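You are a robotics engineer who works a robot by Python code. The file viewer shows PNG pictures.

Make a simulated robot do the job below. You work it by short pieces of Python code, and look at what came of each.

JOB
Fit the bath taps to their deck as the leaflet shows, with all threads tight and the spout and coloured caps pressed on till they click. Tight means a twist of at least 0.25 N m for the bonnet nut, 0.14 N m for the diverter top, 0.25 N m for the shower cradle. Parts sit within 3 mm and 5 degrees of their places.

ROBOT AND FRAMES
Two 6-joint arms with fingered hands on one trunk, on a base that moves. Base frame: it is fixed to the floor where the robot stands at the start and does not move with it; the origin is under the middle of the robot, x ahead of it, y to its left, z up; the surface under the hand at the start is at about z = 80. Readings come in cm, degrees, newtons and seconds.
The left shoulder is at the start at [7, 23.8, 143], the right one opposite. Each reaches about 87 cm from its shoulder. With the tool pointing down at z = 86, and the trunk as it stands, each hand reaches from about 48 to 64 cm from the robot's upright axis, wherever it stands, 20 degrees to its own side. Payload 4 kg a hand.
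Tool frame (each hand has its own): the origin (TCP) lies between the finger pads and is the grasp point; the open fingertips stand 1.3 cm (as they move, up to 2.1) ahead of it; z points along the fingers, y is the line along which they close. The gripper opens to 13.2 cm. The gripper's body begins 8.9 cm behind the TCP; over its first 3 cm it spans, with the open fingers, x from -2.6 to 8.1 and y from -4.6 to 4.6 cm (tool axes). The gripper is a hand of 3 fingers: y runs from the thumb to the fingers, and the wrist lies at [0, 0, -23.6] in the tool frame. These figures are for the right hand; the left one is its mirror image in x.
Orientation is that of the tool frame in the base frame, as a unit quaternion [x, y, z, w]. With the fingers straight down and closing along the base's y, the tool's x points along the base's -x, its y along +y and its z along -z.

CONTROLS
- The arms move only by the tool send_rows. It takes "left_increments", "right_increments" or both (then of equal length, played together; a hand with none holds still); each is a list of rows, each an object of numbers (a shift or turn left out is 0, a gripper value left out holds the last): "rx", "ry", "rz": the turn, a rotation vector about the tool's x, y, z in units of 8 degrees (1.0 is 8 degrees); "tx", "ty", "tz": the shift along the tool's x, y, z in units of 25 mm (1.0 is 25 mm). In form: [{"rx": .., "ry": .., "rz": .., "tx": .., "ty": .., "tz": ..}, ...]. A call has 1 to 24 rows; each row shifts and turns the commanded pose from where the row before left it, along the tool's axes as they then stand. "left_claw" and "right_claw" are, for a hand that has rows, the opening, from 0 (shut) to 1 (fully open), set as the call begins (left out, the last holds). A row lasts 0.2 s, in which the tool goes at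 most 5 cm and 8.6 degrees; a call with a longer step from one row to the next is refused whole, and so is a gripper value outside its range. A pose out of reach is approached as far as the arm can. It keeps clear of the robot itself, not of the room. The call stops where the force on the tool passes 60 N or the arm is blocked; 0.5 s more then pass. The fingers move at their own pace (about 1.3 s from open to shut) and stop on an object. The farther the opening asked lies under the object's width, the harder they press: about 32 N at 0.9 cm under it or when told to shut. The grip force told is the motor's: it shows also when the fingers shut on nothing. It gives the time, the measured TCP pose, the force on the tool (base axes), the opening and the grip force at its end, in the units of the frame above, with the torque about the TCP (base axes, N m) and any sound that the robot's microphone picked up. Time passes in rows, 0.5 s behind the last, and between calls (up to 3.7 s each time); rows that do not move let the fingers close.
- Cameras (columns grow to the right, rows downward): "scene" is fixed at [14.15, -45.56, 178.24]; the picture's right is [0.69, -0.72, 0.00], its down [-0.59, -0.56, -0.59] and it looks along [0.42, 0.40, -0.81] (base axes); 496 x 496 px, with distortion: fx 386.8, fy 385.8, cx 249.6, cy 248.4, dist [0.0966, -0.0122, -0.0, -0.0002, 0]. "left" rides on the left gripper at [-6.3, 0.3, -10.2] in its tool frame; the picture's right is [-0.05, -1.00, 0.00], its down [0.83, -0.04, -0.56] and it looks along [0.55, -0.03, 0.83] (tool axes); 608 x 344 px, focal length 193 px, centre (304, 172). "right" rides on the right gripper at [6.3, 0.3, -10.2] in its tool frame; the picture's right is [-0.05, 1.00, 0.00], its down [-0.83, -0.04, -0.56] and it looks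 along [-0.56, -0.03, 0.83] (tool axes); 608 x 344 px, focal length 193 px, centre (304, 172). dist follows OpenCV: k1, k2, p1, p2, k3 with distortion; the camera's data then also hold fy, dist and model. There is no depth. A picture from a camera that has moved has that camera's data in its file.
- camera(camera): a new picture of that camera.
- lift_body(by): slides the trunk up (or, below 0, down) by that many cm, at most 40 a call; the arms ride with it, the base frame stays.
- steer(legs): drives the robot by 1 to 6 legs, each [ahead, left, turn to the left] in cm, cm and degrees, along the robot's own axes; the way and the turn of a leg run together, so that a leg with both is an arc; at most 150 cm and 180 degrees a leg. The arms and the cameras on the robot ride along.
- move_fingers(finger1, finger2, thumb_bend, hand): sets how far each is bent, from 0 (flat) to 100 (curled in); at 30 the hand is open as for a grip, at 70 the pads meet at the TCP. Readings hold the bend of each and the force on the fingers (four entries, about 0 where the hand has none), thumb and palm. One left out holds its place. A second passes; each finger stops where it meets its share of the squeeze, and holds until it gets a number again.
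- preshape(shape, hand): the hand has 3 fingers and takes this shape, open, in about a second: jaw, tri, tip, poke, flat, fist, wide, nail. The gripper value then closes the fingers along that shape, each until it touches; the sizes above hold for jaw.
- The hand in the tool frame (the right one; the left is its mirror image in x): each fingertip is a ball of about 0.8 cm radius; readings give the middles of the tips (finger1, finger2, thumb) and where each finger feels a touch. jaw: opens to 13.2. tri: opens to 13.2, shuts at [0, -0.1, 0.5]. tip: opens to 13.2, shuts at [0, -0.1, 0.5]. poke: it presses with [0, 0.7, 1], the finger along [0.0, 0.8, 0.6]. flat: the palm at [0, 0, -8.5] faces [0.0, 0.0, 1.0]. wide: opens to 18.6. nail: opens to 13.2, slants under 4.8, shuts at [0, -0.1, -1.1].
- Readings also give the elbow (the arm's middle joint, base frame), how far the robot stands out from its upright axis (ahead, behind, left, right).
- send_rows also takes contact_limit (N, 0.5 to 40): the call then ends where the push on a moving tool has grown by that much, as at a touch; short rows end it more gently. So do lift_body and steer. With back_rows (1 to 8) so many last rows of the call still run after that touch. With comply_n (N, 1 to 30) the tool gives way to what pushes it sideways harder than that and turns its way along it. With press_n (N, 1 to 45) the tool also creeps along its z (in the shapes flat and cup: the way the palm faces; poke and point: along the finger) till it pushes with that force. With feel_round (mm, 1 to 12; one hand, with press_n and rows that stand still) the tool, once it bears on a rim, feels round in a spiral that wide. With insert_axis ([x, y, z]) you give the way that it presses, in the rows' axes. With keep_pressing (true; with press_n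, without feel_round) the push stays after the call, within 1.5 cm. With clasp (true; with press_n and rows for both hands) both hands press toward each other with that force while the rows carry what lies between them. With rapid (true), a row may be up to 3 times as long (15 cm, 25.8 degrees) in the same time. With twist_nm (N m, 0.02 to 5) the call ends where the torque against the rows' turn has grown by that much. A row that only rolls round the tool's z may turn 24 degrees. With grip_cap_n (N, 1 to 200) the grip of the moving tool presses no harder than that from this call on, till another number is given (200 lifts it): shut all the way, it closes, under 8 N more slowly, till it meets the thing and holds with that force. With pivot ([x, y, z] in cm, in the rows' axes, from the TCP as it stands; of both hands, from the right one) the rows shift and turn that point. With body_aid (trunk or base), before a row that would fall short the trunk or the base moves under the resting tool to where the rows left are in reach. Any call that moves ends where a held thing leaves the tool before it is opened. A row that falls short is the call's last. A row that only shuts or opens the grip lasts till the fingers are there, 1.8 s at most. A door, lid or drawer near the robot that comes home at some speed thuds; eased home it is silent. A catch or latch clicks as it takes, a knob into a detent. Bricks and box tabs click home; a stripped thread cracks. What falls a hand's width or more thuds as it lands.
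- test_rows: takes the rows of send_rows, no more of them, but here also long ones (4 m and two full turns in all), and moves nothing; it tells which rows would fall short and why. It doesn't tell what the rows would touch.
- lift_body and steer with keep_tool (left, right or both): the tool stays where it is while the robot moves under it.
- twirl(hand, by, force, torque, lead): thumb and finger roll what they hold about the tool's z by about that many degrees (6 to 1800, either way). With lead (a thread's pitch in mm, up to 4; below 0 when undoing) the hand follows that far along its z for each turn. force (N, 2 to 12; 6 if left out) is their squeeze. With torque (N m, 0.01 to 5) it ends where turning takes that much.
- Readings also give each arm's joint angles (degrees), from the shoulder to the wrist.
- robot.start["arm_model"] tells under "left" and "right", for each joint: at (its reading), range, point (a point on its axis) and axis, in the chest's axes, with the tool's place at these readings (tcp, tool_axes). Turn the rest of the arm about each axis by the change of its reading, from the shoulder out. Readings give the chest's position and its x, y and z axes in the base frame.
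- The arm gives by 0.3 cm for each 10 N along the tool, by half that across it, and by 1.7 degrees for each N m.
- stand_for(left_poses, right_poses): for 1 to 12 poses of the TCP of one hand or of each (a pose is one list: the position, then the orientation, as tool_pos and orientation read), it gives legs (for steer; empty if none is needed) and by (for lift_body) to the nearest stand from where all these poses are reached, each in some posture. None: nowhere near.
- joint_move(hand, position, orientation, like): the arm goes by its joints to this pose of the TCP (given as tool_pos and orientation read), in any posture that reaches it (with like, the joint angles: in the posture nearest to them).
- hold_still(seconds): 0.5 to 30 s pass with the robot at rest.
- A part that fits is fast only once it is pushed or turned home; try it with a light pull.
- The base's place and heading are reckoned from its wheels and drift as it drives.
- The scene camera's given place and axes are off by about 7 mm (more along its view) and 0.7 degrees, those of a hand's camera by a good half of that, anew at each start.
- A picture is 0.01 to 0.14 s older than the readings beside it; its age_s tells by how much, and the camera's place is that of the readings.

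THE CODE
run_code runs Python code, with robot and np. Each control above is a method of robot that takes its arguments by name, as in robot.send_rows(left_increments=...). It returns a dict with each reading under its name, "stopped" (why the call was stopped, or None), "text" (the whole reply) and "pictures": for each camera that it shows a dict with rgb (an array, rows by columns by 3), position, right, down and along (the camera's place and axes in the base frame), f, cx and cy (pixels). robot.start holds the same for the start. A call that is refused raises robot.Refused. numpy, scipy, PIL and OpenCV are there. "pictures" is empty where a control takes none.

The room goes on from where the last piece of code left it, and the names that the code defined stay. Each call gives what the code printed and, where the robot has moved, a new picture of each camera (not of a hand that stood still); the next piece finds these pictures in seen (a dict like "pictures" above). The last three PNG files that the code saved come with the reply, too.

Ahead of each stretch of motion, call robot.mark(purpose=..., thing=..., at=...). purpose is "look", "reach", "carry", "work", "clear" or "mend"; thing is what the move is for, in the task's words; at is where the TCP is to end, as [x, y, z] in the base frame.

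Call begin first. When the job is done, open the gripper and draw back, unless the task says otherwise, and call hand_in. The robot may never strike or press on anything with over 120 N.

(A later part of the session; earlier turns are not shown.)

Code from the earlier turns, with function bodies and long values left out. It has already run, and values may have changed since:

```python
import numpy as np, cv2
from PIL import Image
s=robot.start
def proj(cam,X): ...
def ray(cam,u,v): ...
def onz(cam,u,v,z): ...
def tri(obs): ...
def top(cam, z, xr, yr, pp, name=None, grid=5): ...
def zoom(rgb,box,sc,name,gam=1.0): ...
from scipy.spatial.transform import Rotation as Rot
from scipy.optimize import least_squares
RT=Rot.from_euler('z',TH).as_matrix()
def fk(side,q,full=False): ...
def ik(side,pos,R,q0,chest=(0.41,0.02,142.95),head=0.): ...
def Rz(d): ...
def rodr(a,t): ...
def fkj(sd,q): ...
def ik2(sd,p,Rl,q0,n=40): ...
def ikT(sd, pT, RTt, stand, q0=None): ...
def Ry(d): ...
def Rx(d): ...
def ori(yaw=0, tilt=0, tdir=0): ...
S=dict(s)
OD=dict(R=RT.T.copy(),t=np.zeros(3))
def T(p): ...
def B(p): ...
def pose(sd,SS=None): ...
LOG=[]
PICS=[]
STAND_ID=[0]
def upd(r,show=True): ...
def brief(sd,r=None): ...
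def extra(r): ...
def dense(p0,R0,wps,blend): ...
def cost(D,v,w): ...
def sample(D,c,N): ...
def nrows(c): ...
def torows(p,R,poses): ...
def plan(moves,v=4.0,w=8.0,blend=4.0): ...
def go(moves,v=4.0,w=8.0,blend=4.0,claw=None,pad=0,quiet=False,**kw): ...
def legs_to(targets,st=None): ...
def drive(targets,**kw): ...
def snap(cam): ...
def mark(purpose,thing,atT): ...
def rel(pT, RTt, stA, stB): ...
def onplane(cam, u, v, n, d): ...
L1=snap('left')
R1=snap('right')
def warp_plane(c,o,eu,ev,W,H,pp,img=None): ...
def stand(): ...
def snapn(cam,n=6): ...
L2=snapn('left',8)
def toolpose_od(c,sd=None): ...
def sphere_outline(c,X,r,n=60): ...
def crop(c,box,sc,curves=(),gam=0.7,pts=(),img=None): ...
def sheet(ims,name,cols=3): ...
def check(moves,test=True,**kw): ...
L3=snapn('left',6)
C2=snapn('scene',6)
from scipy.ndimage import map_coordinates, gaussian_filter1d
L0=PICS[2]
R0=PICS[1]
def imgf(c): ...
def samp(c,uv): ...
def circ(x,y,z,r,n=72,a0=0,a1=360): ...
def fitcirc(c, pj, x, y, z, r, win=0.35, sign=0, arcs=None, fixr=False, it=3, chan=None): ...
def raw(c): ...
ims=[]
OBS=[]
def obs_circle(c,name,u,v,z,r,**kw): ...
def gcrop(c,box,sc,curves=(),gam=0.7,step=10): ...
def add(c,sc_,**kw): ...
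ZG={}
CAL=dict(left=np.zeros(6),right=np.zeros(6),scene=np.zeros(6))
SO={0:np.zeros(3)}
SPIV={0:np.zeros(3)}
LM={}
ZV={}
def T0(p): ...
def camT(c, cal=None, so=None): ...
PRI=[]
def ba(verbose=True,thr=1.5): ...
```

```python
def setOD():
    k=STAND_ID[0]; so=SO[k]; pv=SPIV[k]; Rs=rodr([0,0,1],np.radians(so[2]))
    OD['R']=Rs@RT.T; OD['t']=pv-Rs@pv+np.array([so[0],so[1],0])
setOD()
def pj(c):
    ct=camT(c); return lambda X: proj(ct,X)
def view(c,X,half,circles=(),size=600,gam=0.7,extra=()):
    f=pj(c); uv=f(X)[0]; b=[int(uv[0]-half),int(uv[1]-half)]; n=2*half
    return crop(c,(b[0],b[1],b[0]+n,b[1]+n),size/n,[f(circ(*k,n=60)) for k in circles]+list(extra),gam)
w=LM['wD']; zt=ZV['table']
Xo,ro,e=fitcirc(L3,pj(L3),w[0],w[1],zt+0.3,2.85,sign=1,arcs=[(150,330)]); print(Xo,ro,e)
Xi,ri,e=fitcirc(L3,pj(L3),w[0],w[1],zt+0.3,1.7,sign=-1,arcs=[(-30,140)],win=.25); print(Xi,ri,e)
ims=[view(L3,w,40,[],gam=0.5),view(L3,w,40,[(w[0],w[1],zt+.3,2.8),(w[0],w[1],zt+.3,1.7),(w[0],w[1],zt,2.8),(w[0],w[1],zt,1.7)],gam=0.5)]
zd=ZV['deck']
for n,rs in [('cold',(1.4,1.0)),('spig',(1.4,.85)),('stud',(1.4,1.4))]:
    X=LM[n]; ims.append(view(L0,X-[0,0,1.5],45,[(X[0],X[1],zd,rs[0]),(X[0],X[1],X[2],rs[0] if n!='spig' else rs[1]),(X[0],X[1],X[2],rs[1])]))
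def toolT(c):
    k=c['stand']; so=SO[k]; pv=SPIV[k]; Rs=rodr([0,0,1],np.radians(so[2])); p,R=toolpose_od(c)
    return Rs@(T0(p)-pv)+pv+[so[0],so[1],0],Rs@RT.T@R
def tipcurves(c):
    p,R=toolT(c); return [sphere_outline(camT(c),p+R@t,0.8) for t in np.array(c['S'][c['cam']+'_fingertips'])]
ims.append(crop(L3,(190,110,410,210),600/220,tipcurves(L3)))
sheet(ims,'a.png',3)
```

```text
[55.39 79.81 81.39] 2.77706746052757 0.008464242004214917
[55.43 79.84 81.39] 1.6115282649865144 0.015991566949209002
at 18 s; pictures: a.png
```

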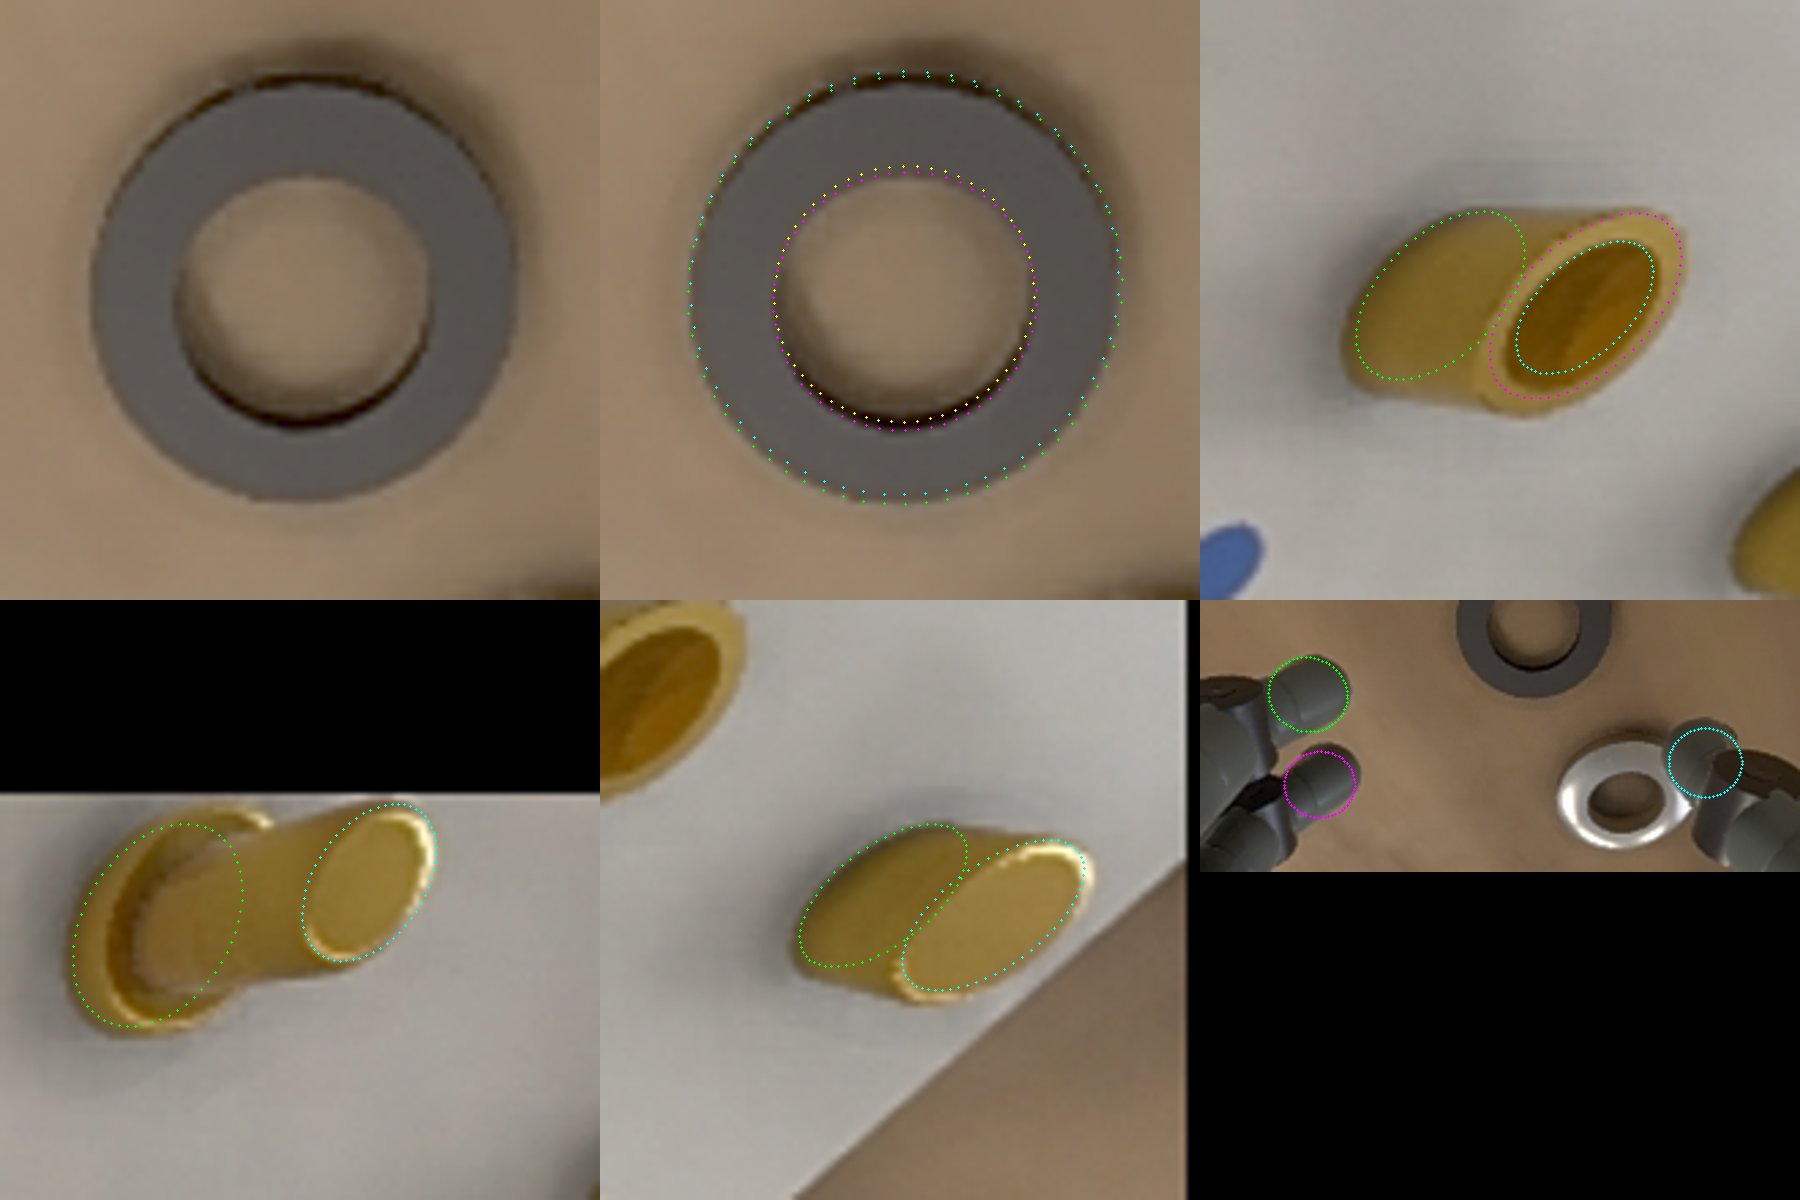

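```python
MNT={'left':[], 'right':[]}
def upd(r,show=True):
    for k,v in r.items():
        if k!='pictures': S[k]=v
    d={k:v for k,v in r.items() if k!='pictures'}
    for sd in ('left','right'):
        if sd in r.get('pictures',{}) and sd+'_tool_pos' in r:
            c=r['pictures'][sd]; R=Rot.from_quat(r[sd+'_orientation']).as_matrix(); Rc=np.stack([c['right'],c['down'],c['along']],1)
            m=np.r_[R.T@(c['position']-np.array(r[sd+'_tool_pos'])),Rot.from_matrix(R.T@Rc).as_rotvec()]
            if not any(np.allclose(m,x,atol=1e-6) for x in MNT[sd]): MNT[sd].append(m)
            d[sd+'_cam']=(c['position'],Rc)
    LOG.append(d)
    return r
def still(sd,n=2,claw=None,**kw):
    a={sd+'_increments':[dict(tx=0.)]*n}
    if claw is not None: a[sd+'_claw']=float(claw)
    r=upd(robot.send_rows(**a,**kw)); brief(sd,r); extra(r); return r
def fing(sd): print('  tips',S[sd+'_fingertips'],'ff',S[sd+'_finger forces'],'bend',S[sd+'_bend'])
w=np.array([55.41,79.83,0]); Rw=ori(55)
tp=w-0.1*Rw[:,1]+[0,0,83.0]
go({'left':[(tp,Rw)]},v=2.5,claw=0.5); fing('left')
L4=snapn('left',4)
r=still('left',3,press_n=3); fing('left')
L5=snapn('left',4)
sheet([crop(c,(200,100,400,230),4.5,tipcurves(c)+[pj(c)(circ(w[0],w[1],zt+.5,2.75))]) for c in (L4,L5)],'a.png',2)
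```

```text
t=19.4 left T [55.44 79.72 82.77] yaw 55.0 tilt 0.3 F [-0.03  0.1   0.7 ] M [ 0.03 -0.02 -0.01] w 6.62 g 0.1 q [-12.3, 55.0, 0.0, 47.5, 71.6, -57.6, 127.3] stop: None
  > left joints allow a turn about the tool's z of: [300.0, -40.0]
  > stops so far: 1
  tips [[-1.17, 3.93, 0.03], [1.16, 4.09, 0.08], [0.03, -4.21, -0.01]] ff [0.0, 0.1, 0.0, 0.0, 0.0, 0.1] bend [51.0, 51.0, 45.0]
t=20.8 left T [55.4  79.73 82.57] yaw 55.2 tilt 0.1 F [ 0.06 -0.19  0.2 ] M [-0.02  0.03  0.  ] w 6.63 g 0.0 q [-11.3, 54.4, 0.0, 46.5, 70.8, -57.5, 126.8] stop: None
  > left_mean force: [0.27, 0.13, 0.18]
  > right_mean force: [-0.26, -0.17, 0.06]
  > left joints allow a turn about the tool's z of: [300.0, -40.0]
  > stops so far: 1
  tips [[-1.18, 4.17, 0.16], [1.18, 4.13, 0.24], [0.03, -4.21, -0.01]] ff [0.0, 0.1, 0.0, 0.0, 0.1, 0.0] bend [50.0, 50.0, 44.0]
at 21 s; pictures: scene, left, a.png
```

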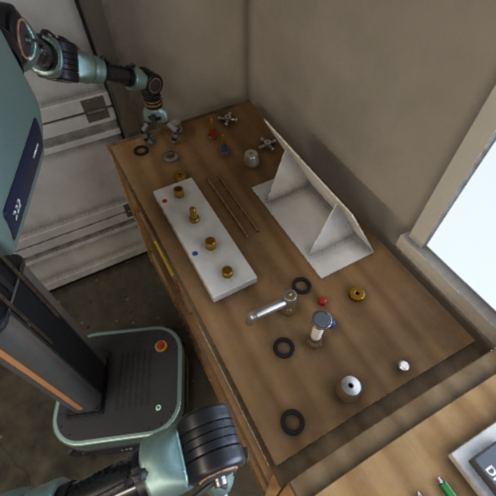

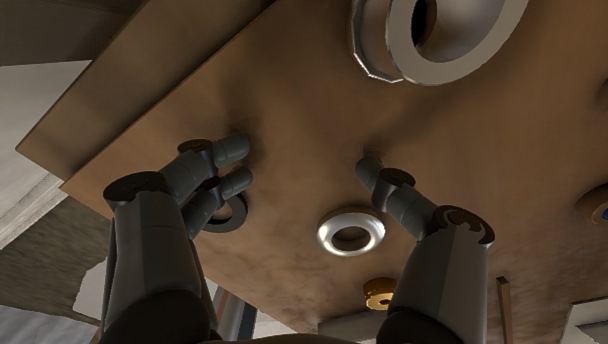

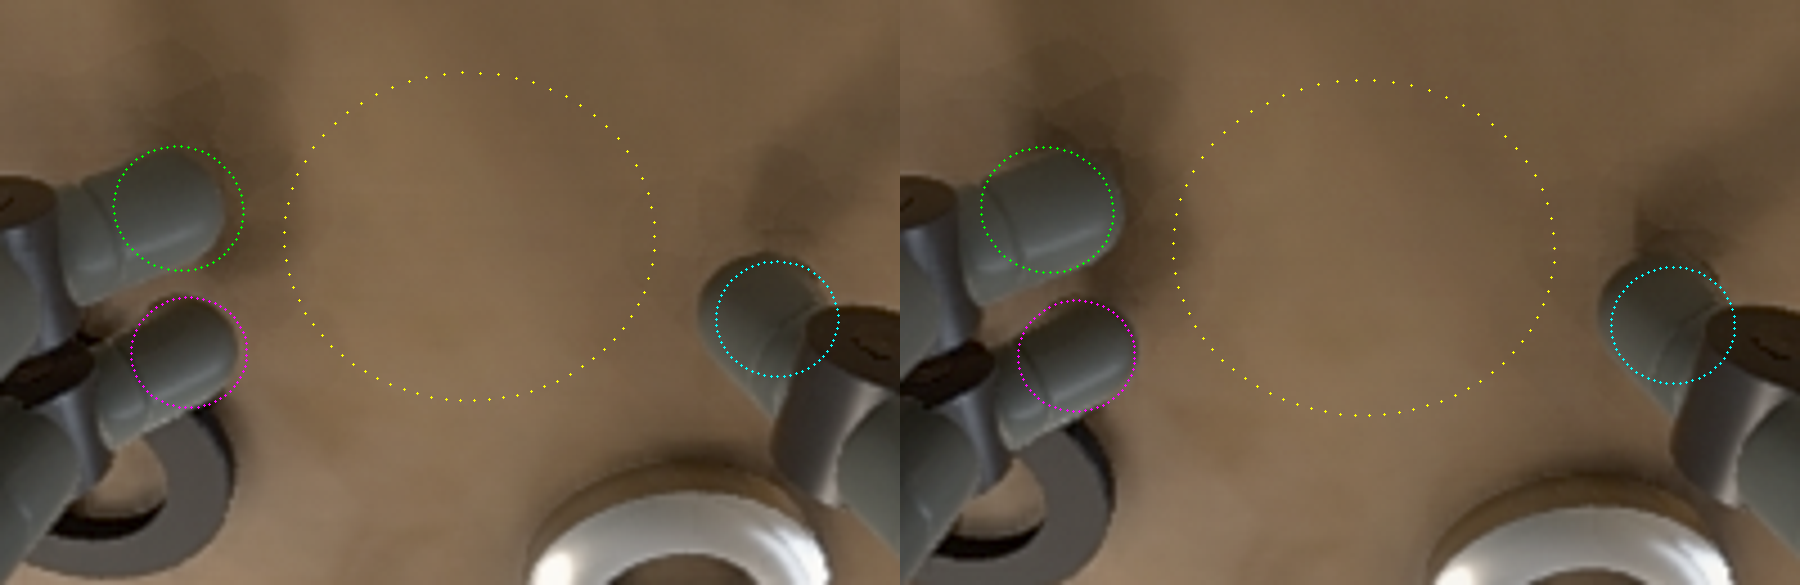

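```python
C3=snapn('scene',6)
d=np.abs(C3['f32']-C2['f32']).sum(2)
sheet([crop(C2,(100,90,300,250),4),crop(C3,(100,90,300,250),4),crop(C3,(100,90,300,250),4,img=np.repeat(np.clip(d*3,0,255)[...,None],3,2)),crop(C3,(230,250,430,410),4,img=np.repeat(np.clip(d*3,0,255)[...,None],3,2))],'a.png',2)
X0=onz(camT(C3),141.5,150.5,zt+.25)
print(fitcirc(C3,pj(C3),X0[0],X0[1],zt+.25,2.8,sign=1,win=.6))
Xn,rn,e=fitcirc(L5,pj(L5),X0[0],X0[1],zt+.5,2.75,sign=1,win=.6,fixr=True); print(Xn,e)
Image.fromarray(view(L5,Xn,50,[(*Xn,2.75),(*Xn,1.62)])).save('b.png')
for l in LOG[-14:]:
    if 'left_cam' in l: print(l['time'],l['left_tool_pos'],l['left_cam'][0],l['chest position'])
print(LOG[-12]['text'])
```

```text
(array([46.8 , 79.66, 81.34]), np.float64(2.911487824449205), 0.03463414841433651)
[46.9  79.79 81.59] 0.035361009013542125
taken
at 21 s; pictures: a.png, b.png
```

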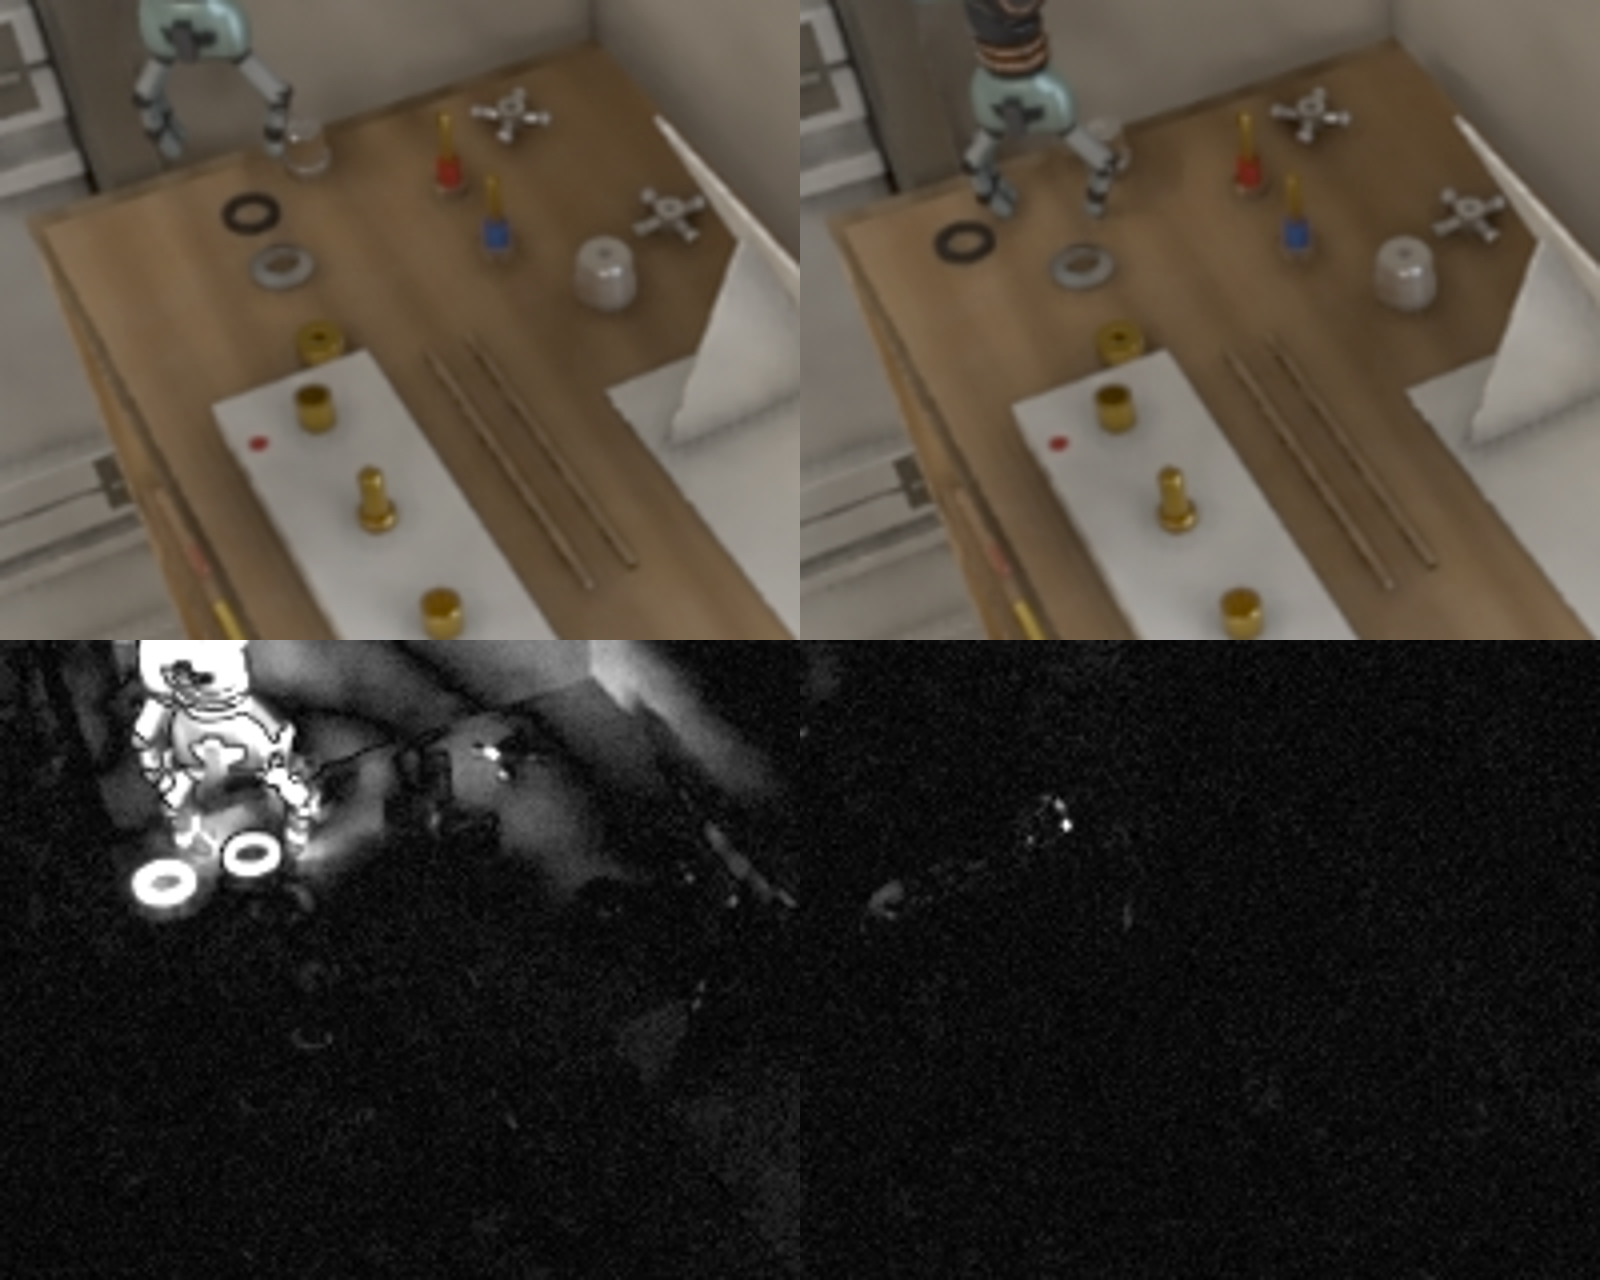

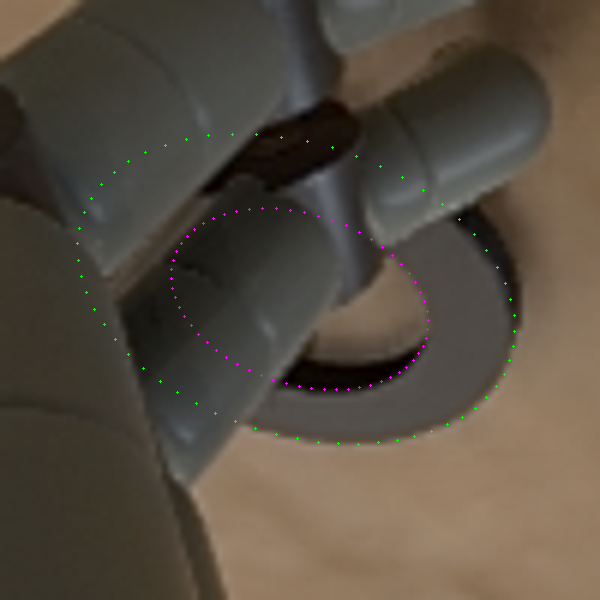

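```python
OBS[:]=[o for o in OBS if not (o[1]=='wD' and o[0]>8)]
w=np.array([46.88,79.77,0]); Rw=ori(45)
mark('mend','washer (left one)',(w[0],w[1],82.4))
p,_=pose('left')
go({'left':[((p[0]-0.8,p[1],85.2),ori(53)),((w[0],w[1],85.6),Rw)]},v=2.5,blend=2)
r=upd(robot.preshape(shape='tip',hand='left')); fing('left')
L6=snapn('left',4)
Xn,rn,e=fitcirc(L6,pj(L6),w[0],w[1],zt+.5,2.75,sign=1,arcs=[(125,325)]); print(Xn,rn,e)
Xi,ri,e=fitcirc(L6,pj(L6),w[0],w[1],zt+.5,1.62,sign=-1,arcs=[(-50,140)],win=.25); print(Xi,ri,e)
sheet([crop(L6,(150,60,450,230),4.5,tipcurves(L6)+[pj(L6)(circ(*Xn,2.75)),pj(L6)(circ(*Xn,1.62))])],'a.png',2)
```

```text
t=22.5 left T [46.76 79.8  85.54] yaw 44.8 tilt 0.3 F [ 0.09 -0.6   0.2 ] M [-0.02 -0.01  0.01] w 6.64 g 0.1 q [-52.8, 72.8, 0.0, 73.3, 95.7, -35.6, 129.8] stop: None
  > left joints allow a turn about the tool's z of: [300.0, -40.0]
  > stops so far: 1
  tips [[-1.22, 7.19, 0.6], [1.19, 7.3, 0.58], [0.05, -7.32, 0.54]] ff [0.0, 0.0, 0.0, 0.0, 0.0, 0.0] bend [31.0, 31.0, 32.0]
[46.78 79.88 81.59] 2.7321260715991365 0.009797672903032337
[46.81 79.9  81.59] 1.5837417539642815 0.016267512231119417
at 23 s; pictures: scene, left, a.png
```

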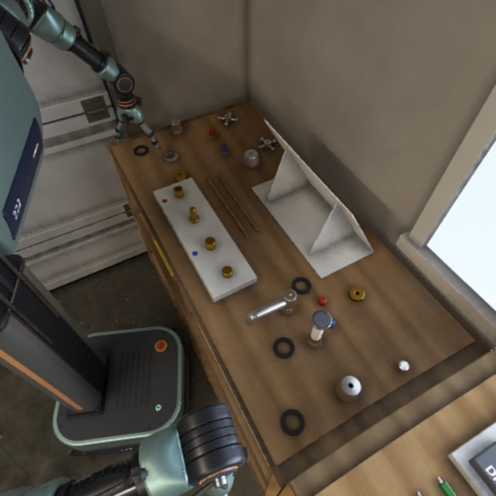

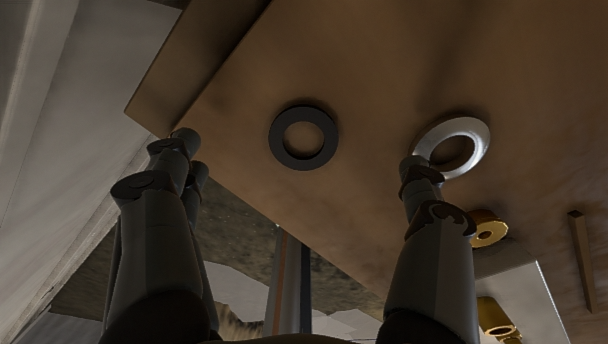

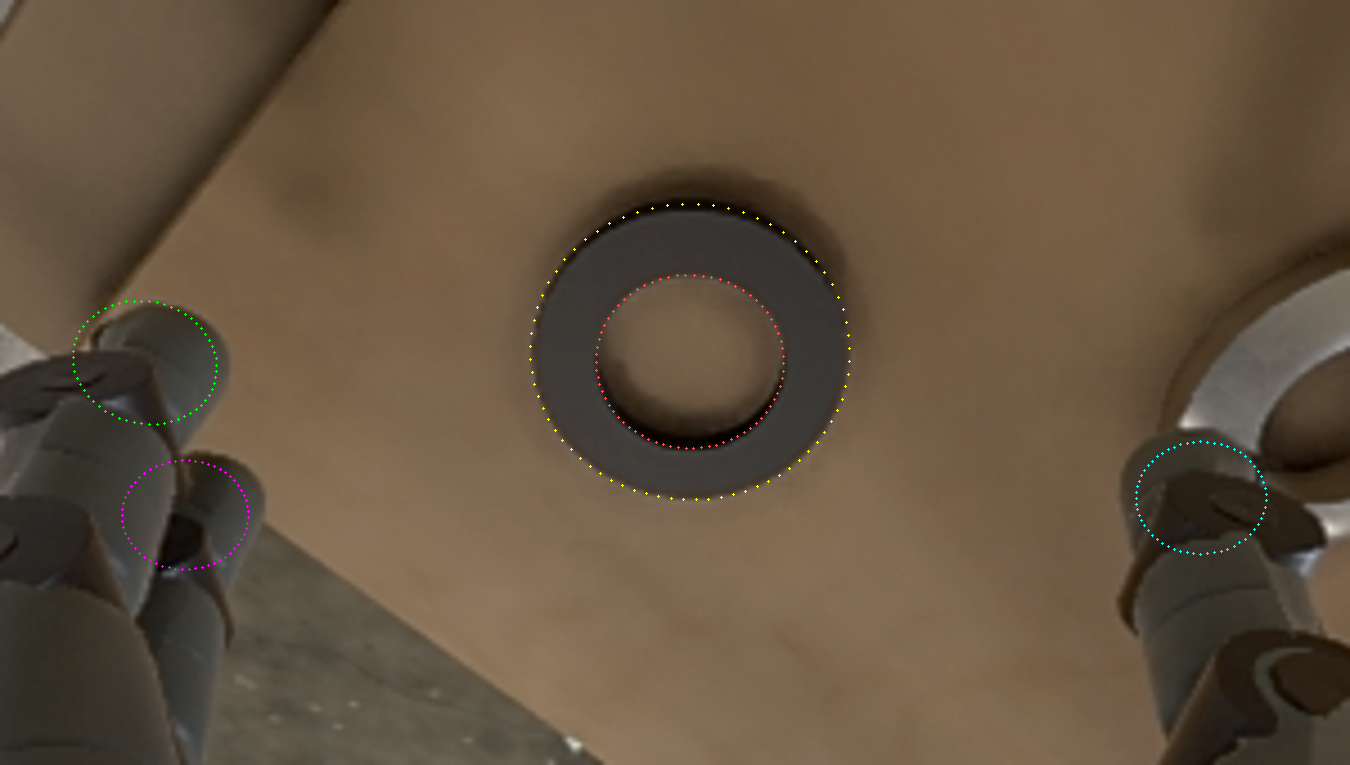

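```python
def down(sd,tp,R,slow=0.8,step=0.12,v=2.0,claw=None,limit=2.0,**kw):
    # go to tp + slow (above), then creep down to tp, stopping at a touch
    p0,R0_=pose(sd); tp=np.array(tp,float); a=tp+[0,0,slow]
    rows=[]; pp,RR=p0,R0_
    if p0[2]>a[2]+0.05:
        rr,PS=plan({sd:[(a,R)]},v=v); rows=rr[sd]; pp,RR=PS[sd][-1]
    n=max(1,int(np.ceil((pp[2]-tp[2])/step)))
    rows+=torows(pp,RR,[(np.r_[tp[:2],pp[2]+(tp[2]-pp[2])*(i+1)/n],R) for i in range(n)])
    k={sd+'_increments':rows}
    if claw is not None: k[sd+'_claw']=float(claw)
    if limit: k['contact_limit']=limit
    r=upd(robot.send_rows(**k,**kw)); brief(sd,r); extra(r); return r
def extra(r):
    keys=set(s.keys())|{'stops so far','left_mean force','right_mean force'}
    for l in r['text'].split('\n'):
        if l.split(':')[0] not in keys and 'joints allow' not in l and not l.startswith('stopped'): print('  >',l)
w=np.array([46.80,79.89,0])
r=down('left',w-0.1*Rw[:,1]+[0,0,81.9],Rw,slow=1.0,claw=0.485); fing('left')
L7=snapn('left',4)
sheet([crop(L7,(200,100,400,230),5,tipcurves(L7)+[pj(L7)(circ(*Xn,2.75)),pj(L7)(circ(*Xn,1.62))])],'a.png',2)
```

```text
t=26.0 left T [47.03 79.73 82.62] yaw 44.8 tilt 0.3 F [-0.06  0.19  0.2 ] M [-0.02  0.04  0.  ] w 6.3 g 0.1 q [-40.2, 62.4, 0.0, 66.2, 84.6, -42.5, 126.4] stop: stopped in row 8 (left hand): the force on the tool changed by as much as was asked; the commanded pose now lies on the row's line, as far along as the tool got
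  tips [[-1.19, 4.01, 0.53], [1.15, 3.95, 0.57], [0.0, -4.14, 0.49]] ff [0.0, 0.0, 0.1, 0.0, 0.1, 0.1] bend [51.0, 51.0, 51.0]
at 26 s; pictures: scene, left, a.png
```

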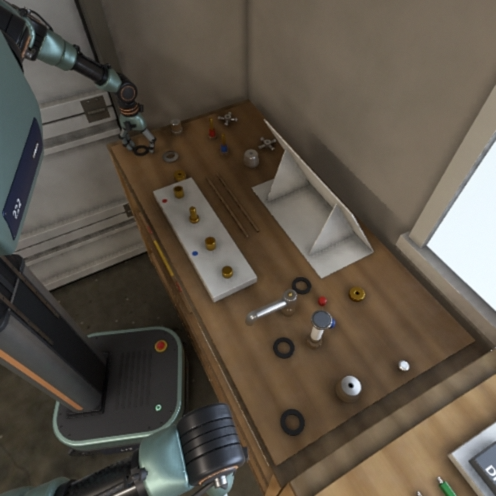

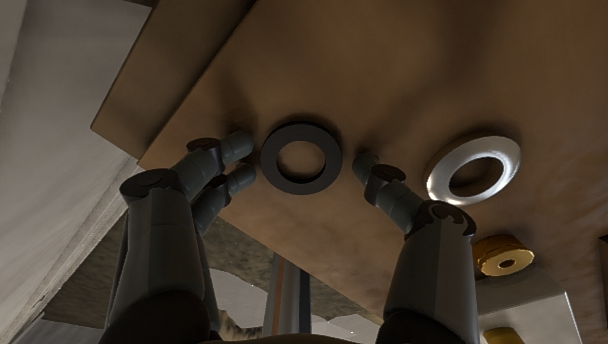

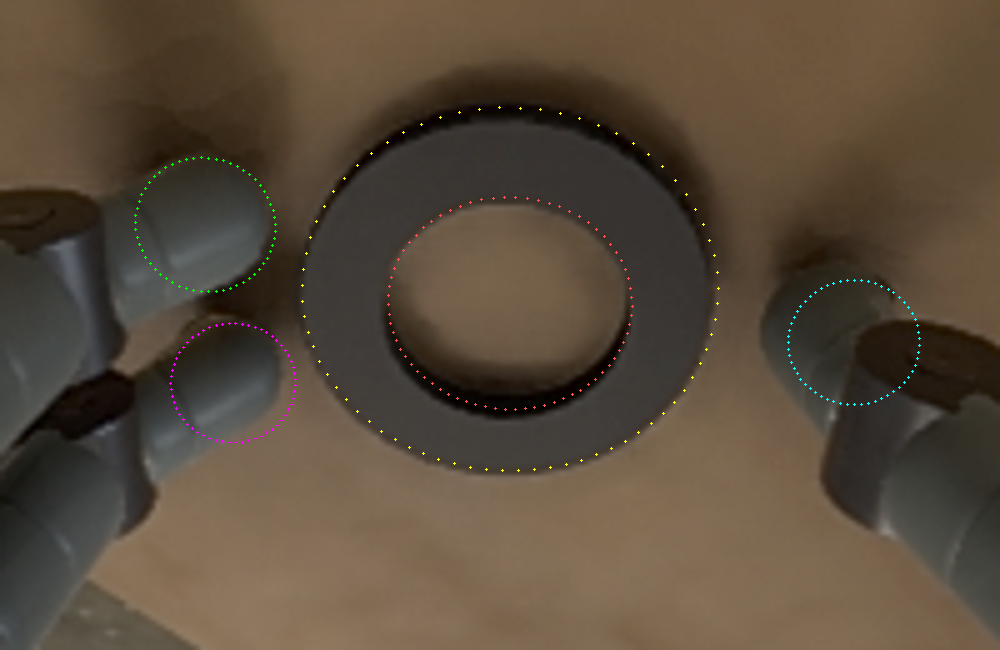

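```python
mark('reach','washer (left one)',(w[0],w[1],82.4))
r=still('left',4,press_n=3); fing('left'); print(r['left_mean force'])
if r['left_mean force'][2]>1.5:
    r=still('left',3,claw=0,press_n=3,grip_cap_n=6); fing('left'); print(r['left_mean force'])
L8=snapn('left',4)
sheet([crop(L8,(200,100,400,230),5,tipcurves(L8)+[pj(L8)(circ(*Xn,2.75)),pj(L8)(circ(*Xn,1.62))])],'a.png',2)
```

```text
t=27.0 left T [46.97 79.74 82.64] yaw 44.8 tilt 0.4 F [-0.25 -0.19  3.9 ] M [ 0.07  0.16 -0.01] w 6.33 g 0.1 q [-40.2, 62.4, 0.0, 66.3, 84.3, -42.5, 126.6] stop: None
  > left_touch: [-, [1.26, 4.12, 1.41], -]
  tips [[-1.19, 4.01, 0.53], [1.15, 3.95, 0.57], [0.0, -4.14, 0.49]] ff [0.1, 3.7, 0.0, 0.0, 0.0, 0.0] bend [51.0, 51.0, 51.0]
[-0.07, -0.13, 2.2]
t=28.6 left T [46.97 79.76 82.63] yaw 44.8 tilt 0.3 F [-0.95  0.01  3.3 ] M [ 0.04  0.   -0.01] w 4.75 g 5.7 q [-40.2, 62.4, 0.0, 66.2, 84.5, -42.5, 126.4] stop: None
  > left_touch: [[-0.91, 2.79, 0.94], [1.0, 2.94, 0.95], [-0.14, -2.55, 0.83]]
  tips [[-1.25, 3.23, 0.47], [1.26, 3.26, 0.48], [-0.02, -3.11, 0.47]] ff [3.1, 2.1, 0.1, 0.0, 3.9, 0.0] bend [55.0, 55.0, 56.0]
[-0.56, 0.07, 2.84]
at 29 s; pictures: scene, left, a.png
```

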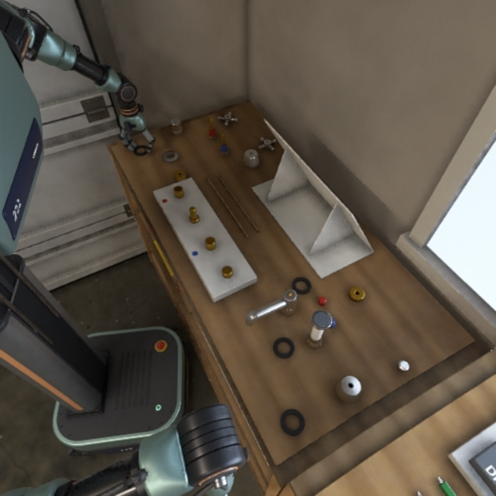

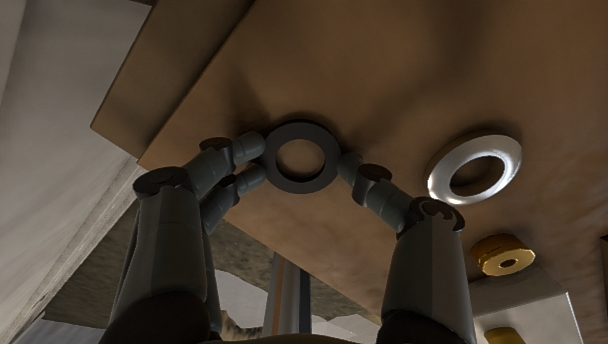

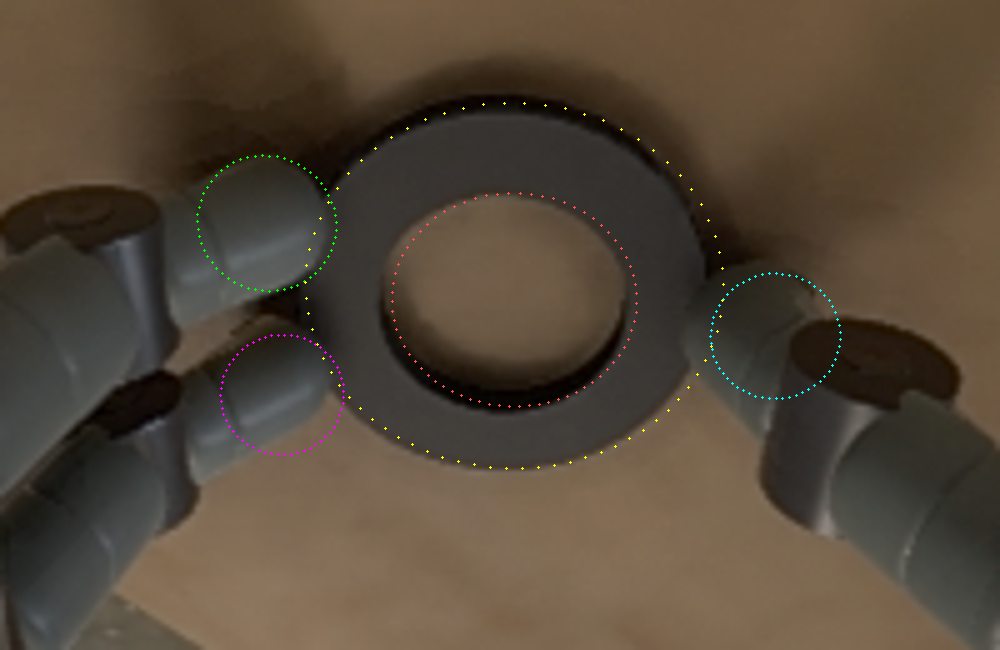

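```python
mark('carry','washer onto the hot valve body',(49.31,49.46,86.5))
def rel_rows(sd,ds,R=None,**kw):
    # rows given as shifts in the table frame, orientation kept
    R=pose(sd)[1]; rows=[]
    for d in ds:
        t=R.T@np.array(d,float)/2.5; rows.append(dict(tx=float(t[0]),ty=float(t[1]),tz=float(t[2])))
    r=upd(robot.send_rows(**{sd+'_increments':rows},**kw)); brief(sd,r); extra(r); return r
r=rel_rows('left',[(0,0,.3),(0,0,.6),(0,0,.8),(0,0,.8)]); fing('left')
L9=snapn('left',4)
sheet([crop(L9,(200,100,400,230),5)],'a.png',2)
```

```text
t=29.8 left T [47.01 79.9  83.67] yaw 44.8 tilt 0.4 F [-0.06  0.51 -0.5 ] M [-0.01 -0.01  0.04] w 2.25 g 0.0 q [-44.0, 65.5, 0.0, 68.6, 87.8, -40.5, 127.7] stop: stopped in row 4 (left hand): the held thing left the tool; the commanded pose is now the measured one
  tips [[-1.27, 1.96, 0.59], [1.2, 2.3, 0.49], [0.07, -1.91, 0.36]] ff [0.0, 0.0, 0.1, 0.0, 0.1, 0.1] bend [62.0, 61.0, 64.0]
at 30 s; pictures: scene, left, a.png
```

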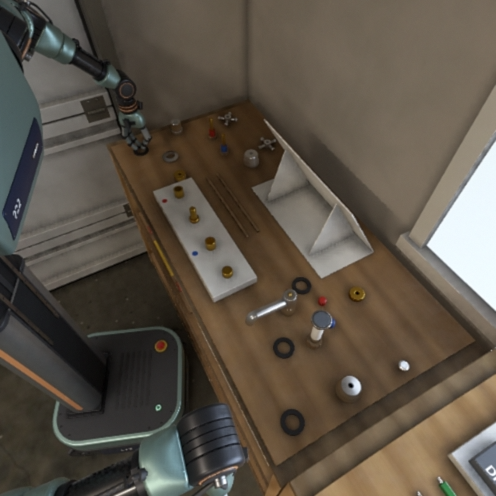

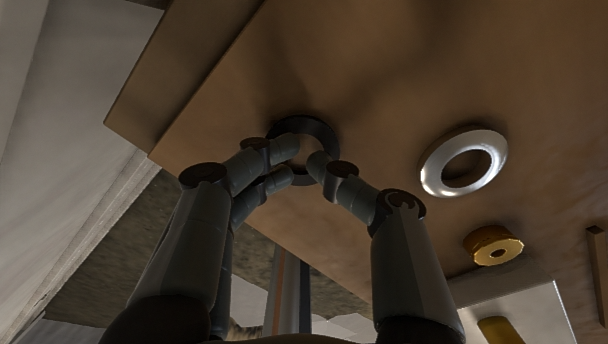

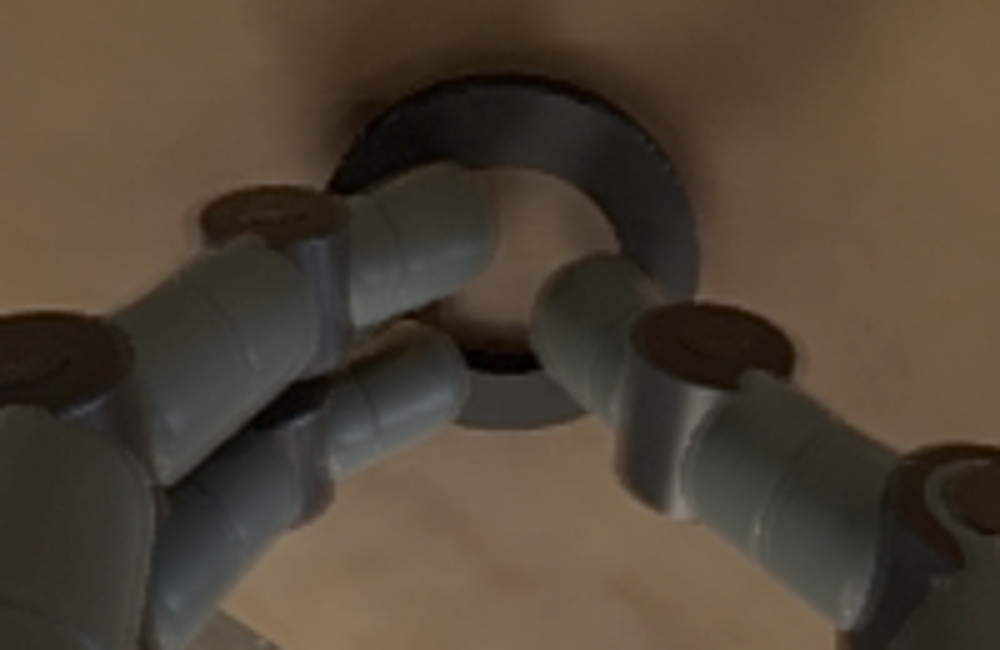

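```python
def camtool(c):
    # calibrated camera in the tool frame, from the mean mount
    sd=c['cam']; m=np.mean(MNT[sd],0) if len(MNT[sd]) else None
    Rc=Rot.from_rotvec(m[3:]).as_matrix(); p=m[:3]+Rc@CAL[sd][:3]; Rc=Rc@cv2.Rodrigues(np.radians(CAL[sd][3:]))[0]
    return dict(position=p,right=Rc[:,0],down=Rc[:,1],along=Rc[:,2],f=c['f'],cx=c['cx'],cy=c['cy'])
print(np.array(MNT['left']))
ims=[gcrop(c,(170,115,290,205),7,gam=0.5) for c in (L3,L5,L7)]+[gcrop(c,(330,125,450,215),7,gam=0.5) for c in (L3,L5,L7)]
sheet([ims[i] for i in (0,3,1,4,2,5)],'a.png',2)
```

```text
[]
at 30 s; pictures: a.png
```

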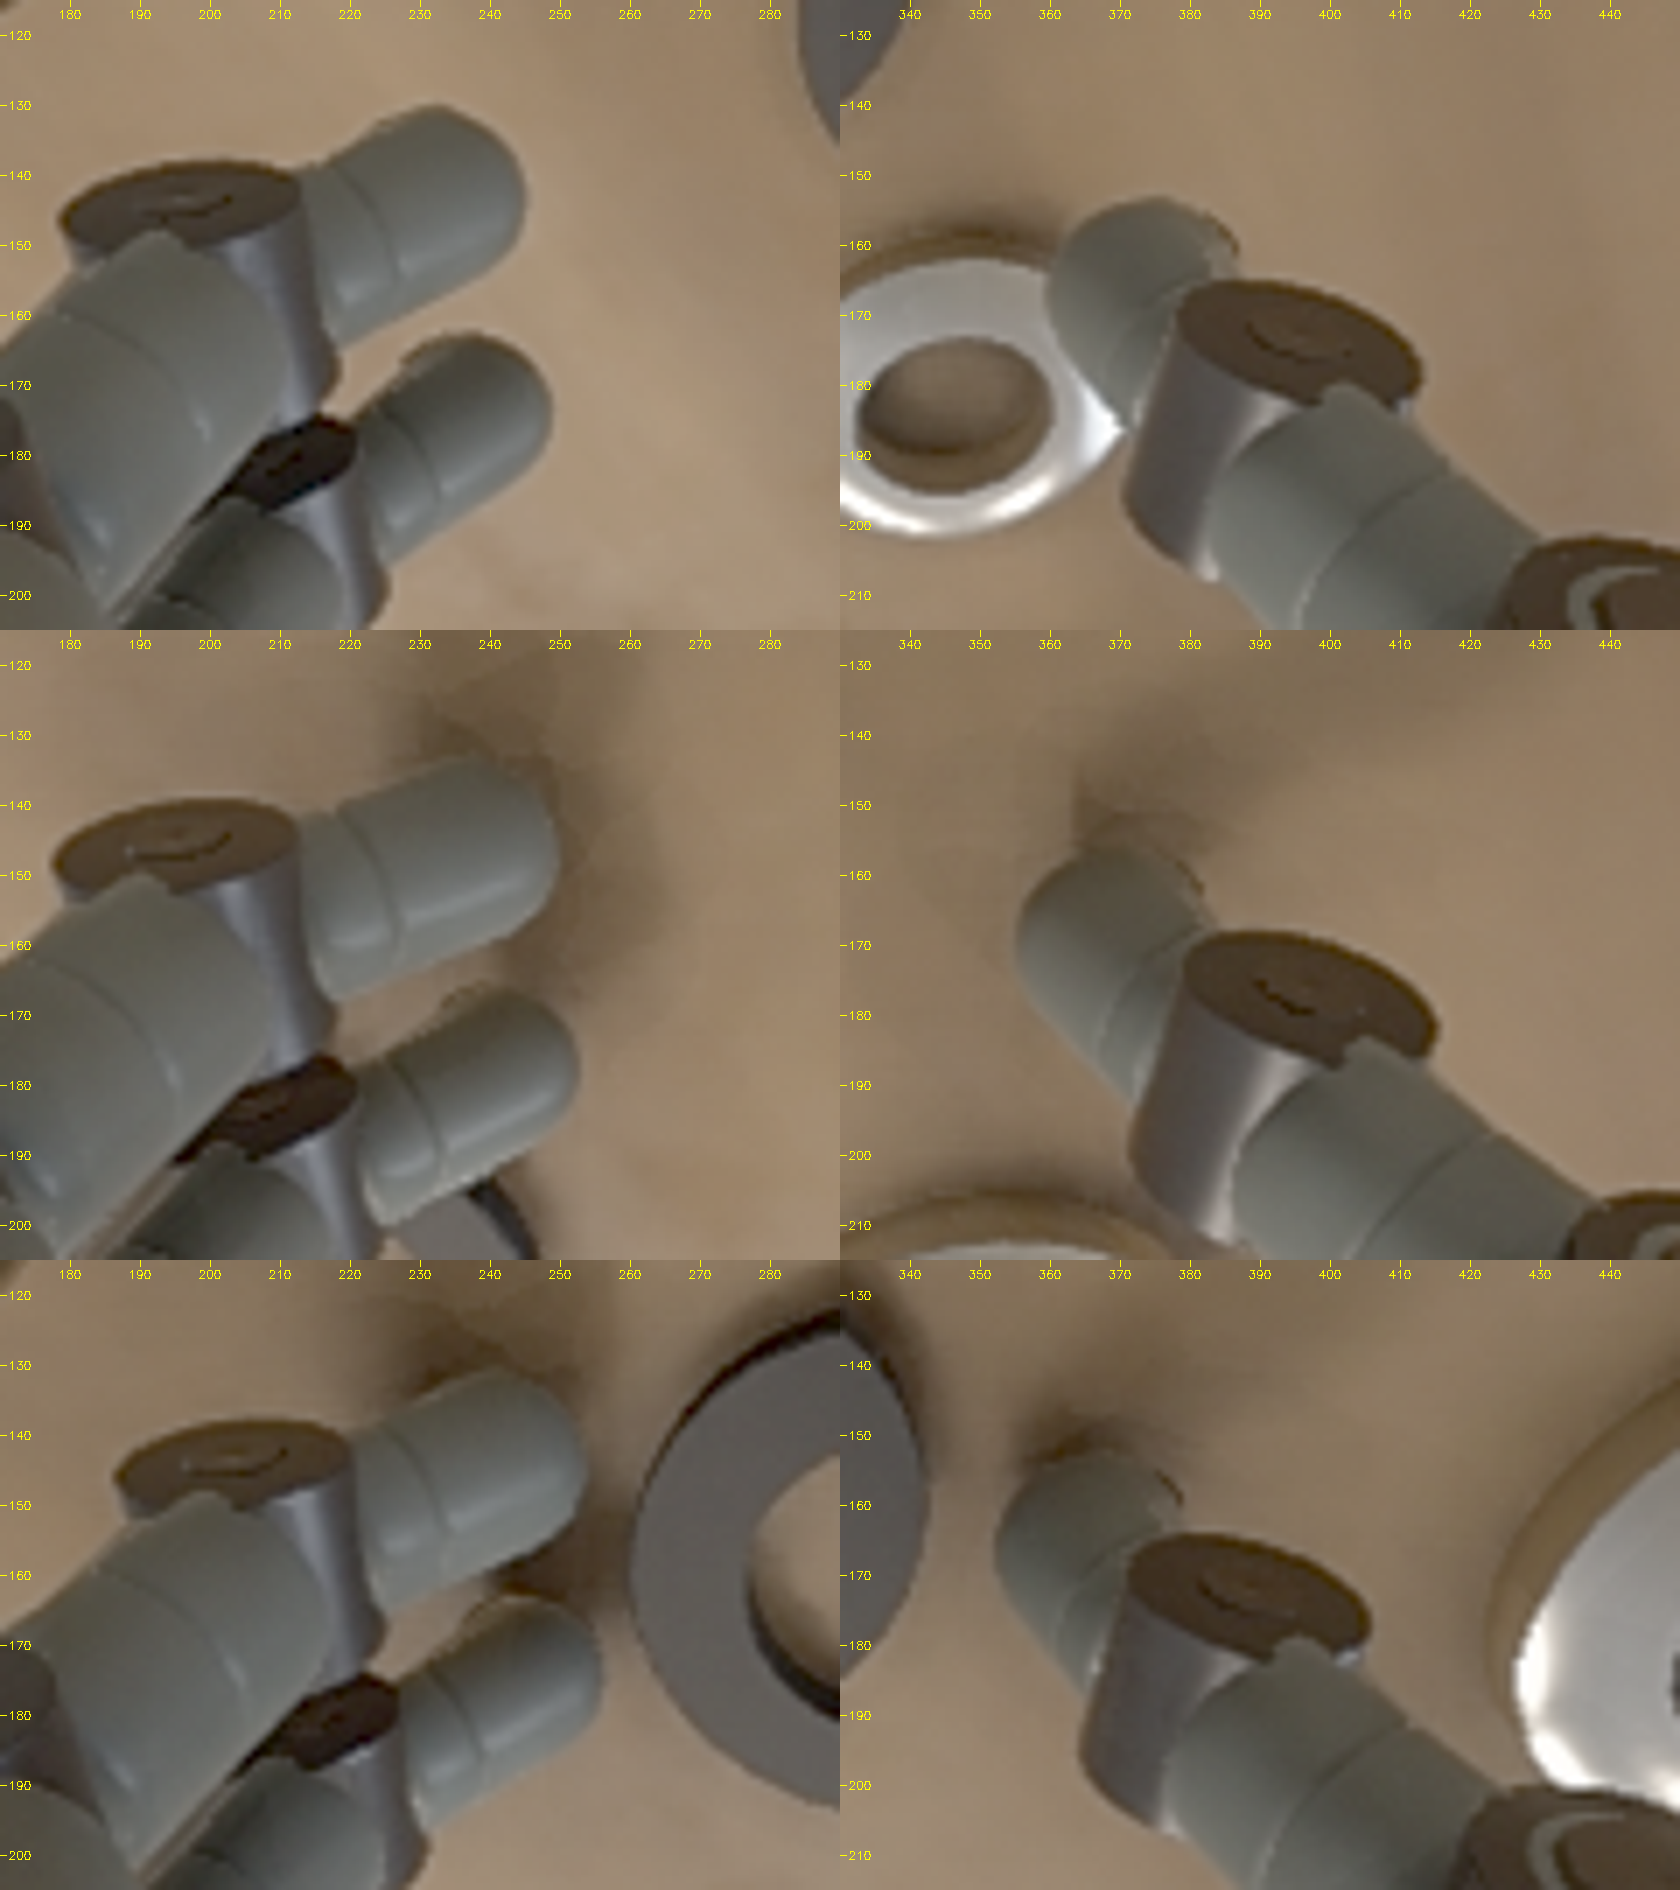

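```python
def mount(sd):
    ms=[]
    for c in PICS:
        if c['cam']==sd:
            p,R=toolpose_od(c); Rc=np.stack([c['right'],c['down'],c['along']],1)
            ms.append(np.r_[R.T@(c['position']-p),Rot.from_matrix(R.T@Rc).as_rotvec()])
    ms=np.array(ms); return ms.mean(0),ms.std(0),len(ms)
def camtool(c):
    sd=c['cam']; m=mount(sd)[0]
    Rc=Rot.from_rotvec(m[3:]).as_matrix(); p=m[:3]+Rc@CAL[sd][:3]; Rc=Rc@cv2.Rodrigues(np.radians(CAL[sd][3:]))[0]
    return dict(position=p,right=Rc[:,0],down=Rc[:,1],along=Rc[:,2],f=c['f'],cx=c['cx'],cy=c['cy'])
m,sdv,n=mount('left'); print(m,sdv[:3],np.degrees(sdv[3:]),n)
ct=camtool(L3)
def onx(ct,u,v,x):
    d=ray(ct,u,v); return ct['position']+d*(x-ct['position'][0])/d[0]
for nm,c,f1,th in [('nail7.4',L3,(195.5,144),(395.5,174)),('nail6.6',L5,(195,145.5),(397,177)),('tip6.3',L7,(203.5,144.3),(388.5,173.5))]:
    t=np.array(c['S']['left_fingertips'])
    a=onx(ct,*f1,-2.2); b=onx(ct,*th,-1.05)
    print(nm,'finger joint',a,'tip',t[0],'slant',np.degrees(np.arctan2(a[1]-t[0,1],t[0,2]-a[2])).round(0),'| thumb',b,t[2],np.degrees(np.arctan2(t[2,1]-b[1],t[2,2]-b[2])).round(0))
for c in (L7,L8): print(c['position'],c['S']['left_tool_pos'],c['along'],c['S']['left_orientation'])
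```

```text
[ -6.35   0.4  -10.21  -0.45   0.48  -1.57] [0.07 0.09 0.09] [0.06 0.11 0.09] 10
nail7.4 finger joint [-2.2   5.22 -1.8 ] tip [-1.23  4.47  0.52] slant 18.0 | thumb [-1.05 -4.64 -1.79] [-0.03 -4.54  0.42] 3.0
nail6.6 finger joint [-2.2   5.17 -1.95] tip [-1.18  4.17  0.16] slant 25.0 | thumb [-1.05 -4.61 -2.06] [ 0.03 -4.21 -0.01] 11.0
tip6.3 finger joint [-2.2   4.85 -1.79] tip [-1.19  4.01  0.53] slant 20.0 | thumb [-1.05 -4.28 -1.77] [ 0.   -4.14  0.49] 4.0
[74.47 65.18 92.89] [69.03, 61.78, 82.62] [-0.48 -0.28 -0.83] [-0.233, 0.972, 0.0, 0.003]
[74.38 65.18 92.88] [68.98, 61.83, 82.63] [-0.48 -0.28 -0.84] [-0.233, 0.972, 0.0, 0.003]
at 30 s; pictures: none, as the robot has not moved
```

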